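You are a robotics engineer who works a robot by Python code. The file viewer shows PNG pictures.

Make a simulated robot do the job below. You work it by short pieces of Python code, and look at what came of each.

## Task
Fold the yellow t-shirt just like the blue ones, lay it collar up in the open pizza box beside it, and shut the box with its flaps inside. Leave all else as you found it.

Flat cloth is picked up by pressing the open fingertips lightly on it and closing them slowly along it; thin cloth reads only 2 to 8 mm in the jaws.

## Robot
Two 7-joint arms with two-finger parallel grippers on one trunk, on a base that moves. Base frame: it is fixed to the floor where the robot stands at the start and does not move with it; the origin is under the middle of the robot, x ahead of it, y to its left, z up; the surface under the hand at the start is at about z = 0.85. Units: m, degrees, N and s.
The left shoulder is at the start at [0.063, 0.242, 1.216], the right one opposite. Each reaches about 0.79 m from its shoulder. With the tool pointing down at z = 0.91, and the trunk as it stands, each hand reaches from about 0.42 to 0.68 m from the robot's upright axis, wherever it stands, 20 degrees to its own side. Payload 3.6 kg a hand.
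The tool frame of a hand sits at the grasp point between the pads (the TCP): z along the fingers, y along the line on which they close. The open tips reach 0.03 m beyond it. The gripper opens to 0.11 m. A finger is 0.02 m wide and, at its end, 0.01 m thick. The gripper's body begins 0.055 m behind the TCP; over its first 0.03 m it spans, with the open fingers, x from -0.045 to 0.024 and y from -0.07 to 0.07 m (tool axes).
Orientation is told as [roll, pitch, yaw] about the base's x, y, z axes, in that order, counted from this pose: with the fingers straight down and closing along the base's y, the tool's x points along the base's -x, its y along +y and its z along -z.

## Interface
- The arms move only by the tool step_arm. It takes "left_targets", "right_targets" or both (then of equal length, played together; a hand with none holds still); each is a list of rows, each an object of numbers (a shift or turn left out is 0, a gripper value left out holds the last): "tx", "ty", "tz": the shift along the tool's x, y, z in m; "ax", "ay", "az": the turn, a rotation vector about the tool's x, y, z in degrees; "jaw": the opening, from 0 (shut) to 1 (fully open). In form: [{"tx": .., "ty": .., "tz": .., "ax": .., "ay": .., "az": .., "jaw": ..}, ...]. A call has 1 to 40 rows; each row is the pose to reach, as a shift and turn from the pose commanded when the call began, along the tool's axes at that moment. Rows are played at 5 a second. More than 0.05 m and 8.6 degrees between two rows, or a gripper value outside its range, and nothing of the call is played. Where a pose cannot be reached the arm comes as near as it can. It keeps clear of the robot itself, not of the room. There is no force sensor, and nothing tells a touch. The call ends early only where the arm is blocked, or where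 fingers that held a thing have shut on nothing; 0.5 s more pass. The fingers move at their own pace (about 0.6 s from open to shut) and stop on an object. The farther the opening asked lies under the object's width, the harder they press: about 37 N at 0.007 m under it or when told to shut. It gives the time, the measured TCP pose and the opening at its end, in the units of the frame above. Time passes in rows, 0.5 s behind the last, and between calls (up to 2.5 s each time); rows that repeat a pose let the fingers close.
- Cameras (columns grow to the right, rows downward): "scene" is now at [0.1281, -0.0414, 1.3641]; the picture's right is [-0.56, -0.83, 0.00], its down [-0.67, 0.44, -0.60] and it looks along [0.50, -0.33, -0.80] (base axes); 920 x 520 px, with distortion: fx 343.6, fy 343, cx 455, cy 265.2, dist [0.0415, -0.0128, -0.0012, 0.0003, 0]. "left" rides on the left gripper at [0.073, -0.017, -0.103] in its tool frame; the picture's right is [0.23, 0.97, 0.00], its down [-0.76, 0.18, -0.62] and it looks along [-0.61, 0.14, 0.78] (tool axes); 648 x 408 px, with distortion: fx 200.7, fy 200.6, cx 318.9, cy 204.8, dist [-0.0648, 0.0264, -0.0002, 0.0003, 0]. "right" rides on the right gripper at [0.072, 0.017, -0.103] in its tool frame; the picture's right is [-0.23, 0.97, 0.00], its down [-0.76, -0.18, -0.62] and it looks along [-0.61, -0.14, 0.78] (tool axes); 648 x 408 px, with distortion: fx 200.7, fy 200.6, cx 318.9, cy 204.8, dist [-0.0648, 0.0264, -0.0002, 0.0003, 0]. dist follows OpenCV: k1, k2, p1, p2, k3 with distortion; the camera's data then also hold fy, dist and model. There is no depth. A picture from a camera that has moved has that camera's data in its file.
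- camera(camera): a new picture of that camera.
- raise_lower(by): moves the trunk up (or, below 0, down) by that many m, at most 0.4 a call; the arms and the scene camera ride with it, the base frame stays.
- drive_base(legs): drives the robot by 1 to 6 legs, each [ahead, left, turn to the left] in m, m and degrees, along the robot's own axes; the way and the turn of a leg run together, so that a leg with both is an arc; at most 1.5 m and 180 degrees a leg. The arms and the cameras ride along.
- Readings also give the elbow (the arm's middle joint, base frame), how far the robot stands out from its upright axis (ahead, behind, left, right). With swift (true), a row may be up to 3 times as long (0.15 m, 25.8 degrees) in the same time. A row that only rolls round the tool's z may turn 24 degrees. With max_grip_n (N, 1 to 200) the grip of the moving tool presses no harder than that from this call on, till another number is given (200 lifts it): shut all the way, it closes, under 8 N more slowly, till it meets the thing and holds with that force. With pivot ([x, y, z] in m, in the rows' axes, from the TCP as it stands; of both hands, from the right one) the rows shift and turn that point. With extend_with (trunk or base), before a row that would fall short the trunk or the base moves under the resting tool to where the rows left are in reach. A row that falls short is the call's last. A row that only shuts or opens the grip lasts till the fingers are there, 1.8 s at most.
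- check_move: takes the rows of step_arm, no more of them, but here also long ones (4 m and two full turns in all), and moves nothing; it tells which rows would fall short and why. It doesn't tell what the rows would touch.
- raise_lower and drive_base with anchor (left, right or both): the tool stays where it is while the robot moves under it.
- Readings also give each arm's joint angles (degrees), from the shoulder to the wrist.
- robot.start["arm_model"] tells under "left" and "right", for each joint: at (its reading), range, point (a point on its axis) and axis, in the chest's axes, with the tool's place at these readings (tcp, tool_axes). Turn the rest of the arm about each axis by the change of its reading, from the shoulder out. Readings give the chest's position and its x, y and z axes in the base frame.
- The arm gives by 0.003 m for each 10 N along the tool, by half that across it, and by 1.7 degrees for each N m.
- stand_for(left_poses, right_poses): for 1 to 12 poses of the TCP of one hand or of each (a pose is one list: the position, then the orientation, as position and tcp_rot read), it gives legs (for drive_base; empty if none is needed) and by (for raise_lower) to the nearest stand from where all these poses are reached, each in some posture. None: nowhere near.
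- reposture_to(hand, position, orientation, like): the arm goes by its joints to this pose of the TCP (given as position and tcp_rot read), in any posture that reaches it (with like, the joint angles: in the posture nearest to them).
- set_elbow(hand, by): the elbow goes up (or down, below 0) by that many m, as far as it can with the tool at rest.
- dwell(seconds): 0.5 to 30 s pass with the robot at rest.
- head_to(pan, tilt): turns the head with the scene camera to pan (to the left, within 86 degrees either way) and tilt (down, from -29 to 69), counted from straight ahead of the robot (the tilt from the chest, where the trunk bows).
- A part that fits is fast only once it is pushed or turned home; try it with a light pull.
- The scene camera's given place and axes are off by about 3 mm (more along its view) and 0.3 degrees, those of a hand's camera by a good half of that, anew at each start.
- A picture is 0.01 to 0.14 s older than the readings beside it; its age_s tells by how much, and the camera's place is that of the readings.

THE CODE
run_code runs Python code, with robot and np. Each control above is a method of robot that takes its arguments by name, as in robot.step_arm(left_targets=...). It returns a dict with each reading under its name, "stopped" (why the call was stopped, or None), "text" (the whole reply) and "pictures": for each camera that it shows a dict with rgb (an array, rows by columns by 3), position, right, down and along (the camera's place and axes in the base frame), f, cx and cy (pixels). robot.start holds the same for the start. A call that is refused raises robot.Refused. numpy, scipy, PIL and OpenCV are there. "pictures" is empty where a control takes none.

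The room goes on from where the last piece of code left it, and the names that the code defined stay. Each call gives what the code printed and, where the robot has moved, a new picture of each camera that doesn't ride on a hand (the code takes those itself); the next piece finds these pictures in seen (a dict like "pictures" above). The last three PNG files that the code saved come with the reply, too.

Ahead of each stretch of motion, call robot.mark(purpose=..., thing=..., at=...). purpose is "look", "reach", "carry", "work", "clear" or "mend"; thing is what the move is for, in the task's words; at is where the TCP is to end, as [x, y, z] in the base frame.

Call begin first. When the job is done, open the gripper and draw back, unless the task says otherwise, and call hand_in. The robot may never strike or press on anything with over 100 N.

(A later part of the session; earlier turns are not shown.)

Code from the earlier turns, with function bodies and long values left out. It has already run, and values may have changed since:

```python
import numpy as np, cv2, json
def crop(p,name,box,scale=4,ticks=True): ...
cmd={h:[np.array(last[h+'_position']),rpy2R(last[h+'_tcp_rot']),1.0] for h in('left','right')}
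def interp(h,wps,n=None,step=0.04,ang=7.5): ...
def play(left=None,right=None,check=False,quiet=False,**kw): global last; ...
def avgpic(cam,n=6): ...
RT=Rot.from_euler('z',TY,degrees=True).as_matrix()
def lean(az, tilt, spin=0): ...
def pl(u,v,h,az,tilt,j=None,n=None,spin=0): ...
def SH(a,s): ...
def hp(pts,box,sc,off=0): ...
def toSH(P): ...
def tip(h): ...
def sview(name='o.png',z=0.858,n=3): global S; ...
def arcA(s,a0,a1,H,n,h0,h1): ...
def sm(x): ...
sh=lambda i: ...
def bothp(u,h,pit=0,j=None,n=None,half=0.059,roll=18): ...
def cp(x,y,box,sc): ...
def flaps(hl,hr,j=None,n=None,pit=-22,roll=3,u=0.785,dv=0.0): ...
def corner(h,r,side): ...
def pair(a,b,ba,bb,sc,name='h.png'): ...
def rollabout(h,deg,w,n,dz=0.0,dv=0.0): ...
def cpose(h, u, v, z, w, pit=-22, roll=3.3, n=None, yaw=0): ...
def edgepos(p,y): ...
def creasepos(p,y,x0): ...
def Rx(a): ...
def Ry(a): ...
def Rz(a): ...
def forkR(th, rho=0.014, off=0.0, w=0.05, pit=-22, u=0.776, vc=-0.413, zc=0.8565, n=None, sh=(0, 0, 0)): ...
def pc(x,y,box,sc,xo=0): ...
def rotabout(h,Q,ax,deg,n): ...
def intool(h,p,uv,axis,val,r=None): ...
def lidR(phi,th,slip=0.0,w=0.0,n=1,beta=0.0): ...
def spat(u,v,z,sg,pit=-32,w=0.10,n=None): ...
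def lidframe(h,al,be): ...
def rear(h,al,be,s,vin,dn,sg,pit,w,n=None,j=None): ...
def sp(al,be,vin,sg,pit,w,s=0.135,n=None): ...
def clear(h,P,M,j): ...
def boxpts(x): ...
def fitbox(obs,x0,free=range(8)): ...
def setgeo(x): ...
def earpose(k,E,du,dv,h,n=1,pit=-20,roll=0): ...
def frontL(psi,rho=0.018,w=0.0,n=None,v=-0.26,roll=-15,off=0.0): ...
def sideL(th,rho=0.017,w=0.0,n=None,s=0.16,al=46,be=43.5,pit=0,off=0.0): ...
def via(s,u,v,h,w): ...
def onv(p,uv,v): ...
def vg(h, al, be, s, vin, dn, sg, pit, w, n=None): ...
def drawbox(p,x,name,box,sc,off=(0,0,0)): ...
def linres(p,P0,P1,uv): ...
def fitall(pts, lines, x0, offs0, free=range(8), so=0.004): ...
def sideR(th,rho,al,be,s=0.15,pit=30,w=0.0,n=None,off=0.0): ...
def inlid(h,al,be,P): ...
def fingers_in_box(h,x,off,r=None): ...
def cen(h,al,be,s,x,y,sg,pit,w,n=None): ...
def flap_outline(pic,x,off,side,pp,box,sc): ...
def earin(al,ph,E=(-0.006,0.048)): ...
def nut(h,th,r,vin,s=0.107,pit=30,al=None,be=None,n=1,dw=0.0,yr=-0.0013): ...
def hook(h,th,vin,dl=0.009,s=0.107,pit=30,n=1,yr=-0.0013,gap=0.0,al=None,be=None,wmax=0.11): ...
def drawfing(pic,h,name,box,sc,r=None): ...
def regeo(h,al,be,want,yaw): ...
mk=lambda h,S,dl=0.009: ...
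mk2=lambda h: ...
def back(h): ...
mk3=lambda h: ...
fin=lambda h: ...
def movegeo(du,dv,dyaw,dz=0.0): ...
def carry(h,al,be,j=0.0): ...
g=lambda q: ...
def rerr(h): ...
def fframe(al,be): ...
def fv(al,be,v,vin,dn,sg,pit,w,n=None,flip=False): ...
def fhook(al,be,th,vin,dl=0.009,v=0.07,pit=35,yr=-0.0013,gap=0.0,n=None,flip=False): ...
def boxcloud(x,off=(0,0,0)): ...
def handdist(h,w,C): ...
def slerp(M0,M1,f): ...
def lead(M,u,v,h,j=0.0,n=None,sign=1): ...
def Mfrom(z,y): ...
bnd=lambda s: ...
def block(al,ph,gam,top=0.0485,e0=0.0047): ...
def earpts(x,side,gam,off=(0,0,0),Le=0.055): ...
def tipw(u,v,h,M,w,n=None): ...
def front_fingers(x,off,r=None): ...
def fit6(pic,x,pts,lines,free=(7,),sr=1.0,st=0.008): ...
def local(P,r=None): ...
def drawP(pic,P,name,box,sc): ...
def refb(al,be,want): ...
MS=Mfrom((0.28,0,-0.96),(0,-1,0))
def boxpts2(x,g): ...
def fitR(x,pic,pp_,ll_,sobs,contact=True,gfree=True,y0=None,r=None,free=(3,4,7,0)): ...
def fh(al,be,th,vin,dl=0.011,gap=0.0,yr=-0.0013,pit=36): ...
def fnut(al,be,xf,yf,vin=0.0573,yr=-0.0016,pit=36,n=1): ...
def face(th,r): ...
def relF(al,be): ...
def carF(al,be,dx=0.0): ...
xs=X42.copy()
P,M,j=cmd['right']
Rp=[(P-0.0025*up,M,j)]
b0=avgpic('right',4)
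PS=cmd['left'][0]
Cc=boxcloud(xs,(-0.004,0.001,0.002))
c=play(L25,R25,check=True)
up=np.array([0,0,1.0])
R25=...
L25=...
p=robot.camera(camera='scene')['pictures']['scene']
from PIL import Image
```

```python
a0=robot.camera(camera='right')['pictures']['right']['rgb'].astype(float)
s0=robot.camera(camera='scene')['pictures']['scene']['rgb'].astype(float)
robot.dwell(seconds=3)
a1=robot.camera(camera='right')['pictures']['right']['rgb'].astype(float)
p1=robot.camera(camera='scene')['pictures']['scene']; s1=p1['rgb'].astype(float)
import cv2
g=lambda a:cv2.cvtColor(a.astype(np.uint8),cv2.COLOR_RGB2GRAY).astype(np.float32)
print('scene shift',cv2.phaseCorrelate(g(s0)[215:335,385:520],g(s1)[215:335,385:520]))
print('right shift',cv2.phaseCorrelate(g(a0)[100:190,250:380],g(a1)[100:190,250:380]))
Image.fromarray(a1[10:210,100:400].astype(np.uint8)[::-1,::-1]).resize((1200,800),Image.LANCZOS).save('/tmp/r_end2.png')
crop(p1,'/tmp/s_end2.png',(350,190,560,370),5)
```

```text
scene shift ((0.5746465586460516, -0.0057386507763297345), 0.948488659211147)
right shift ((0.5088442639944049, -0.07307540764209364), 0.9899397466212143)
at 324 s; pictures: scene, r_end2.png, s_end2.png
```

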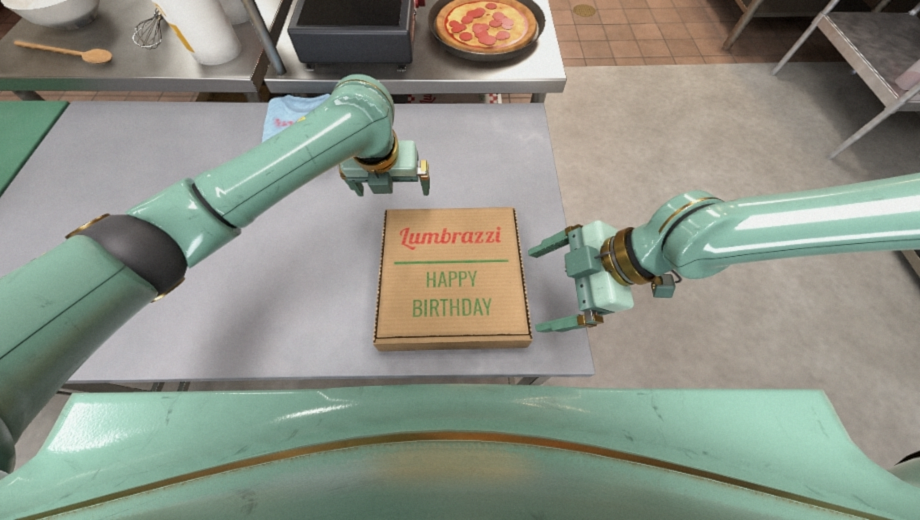

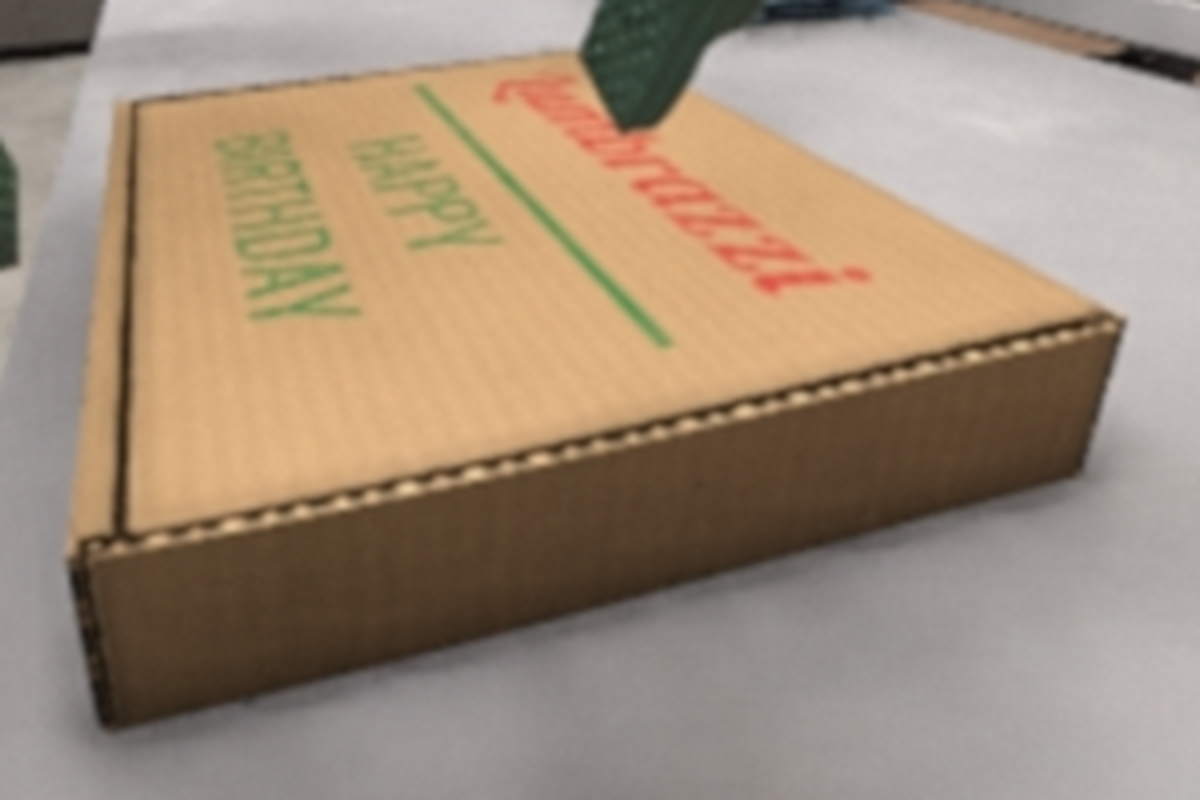

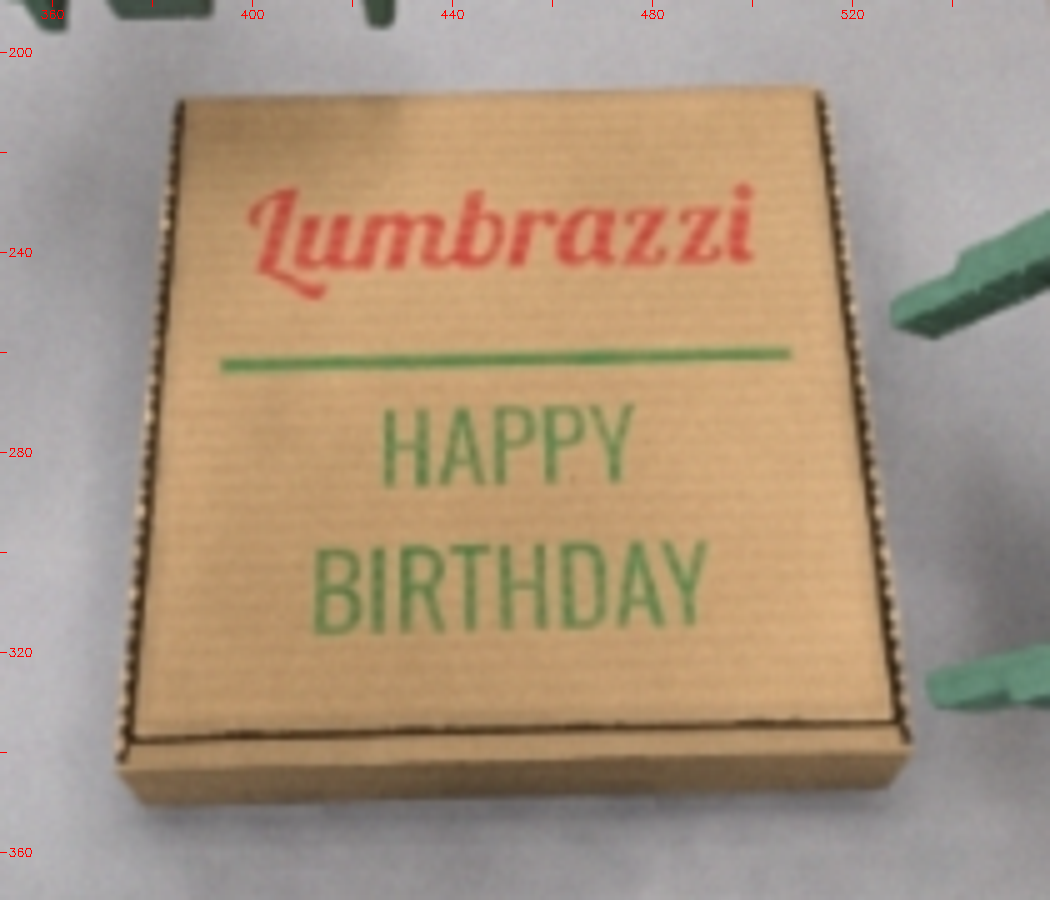

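Request:
hand_in()

```text
Handed in.
```

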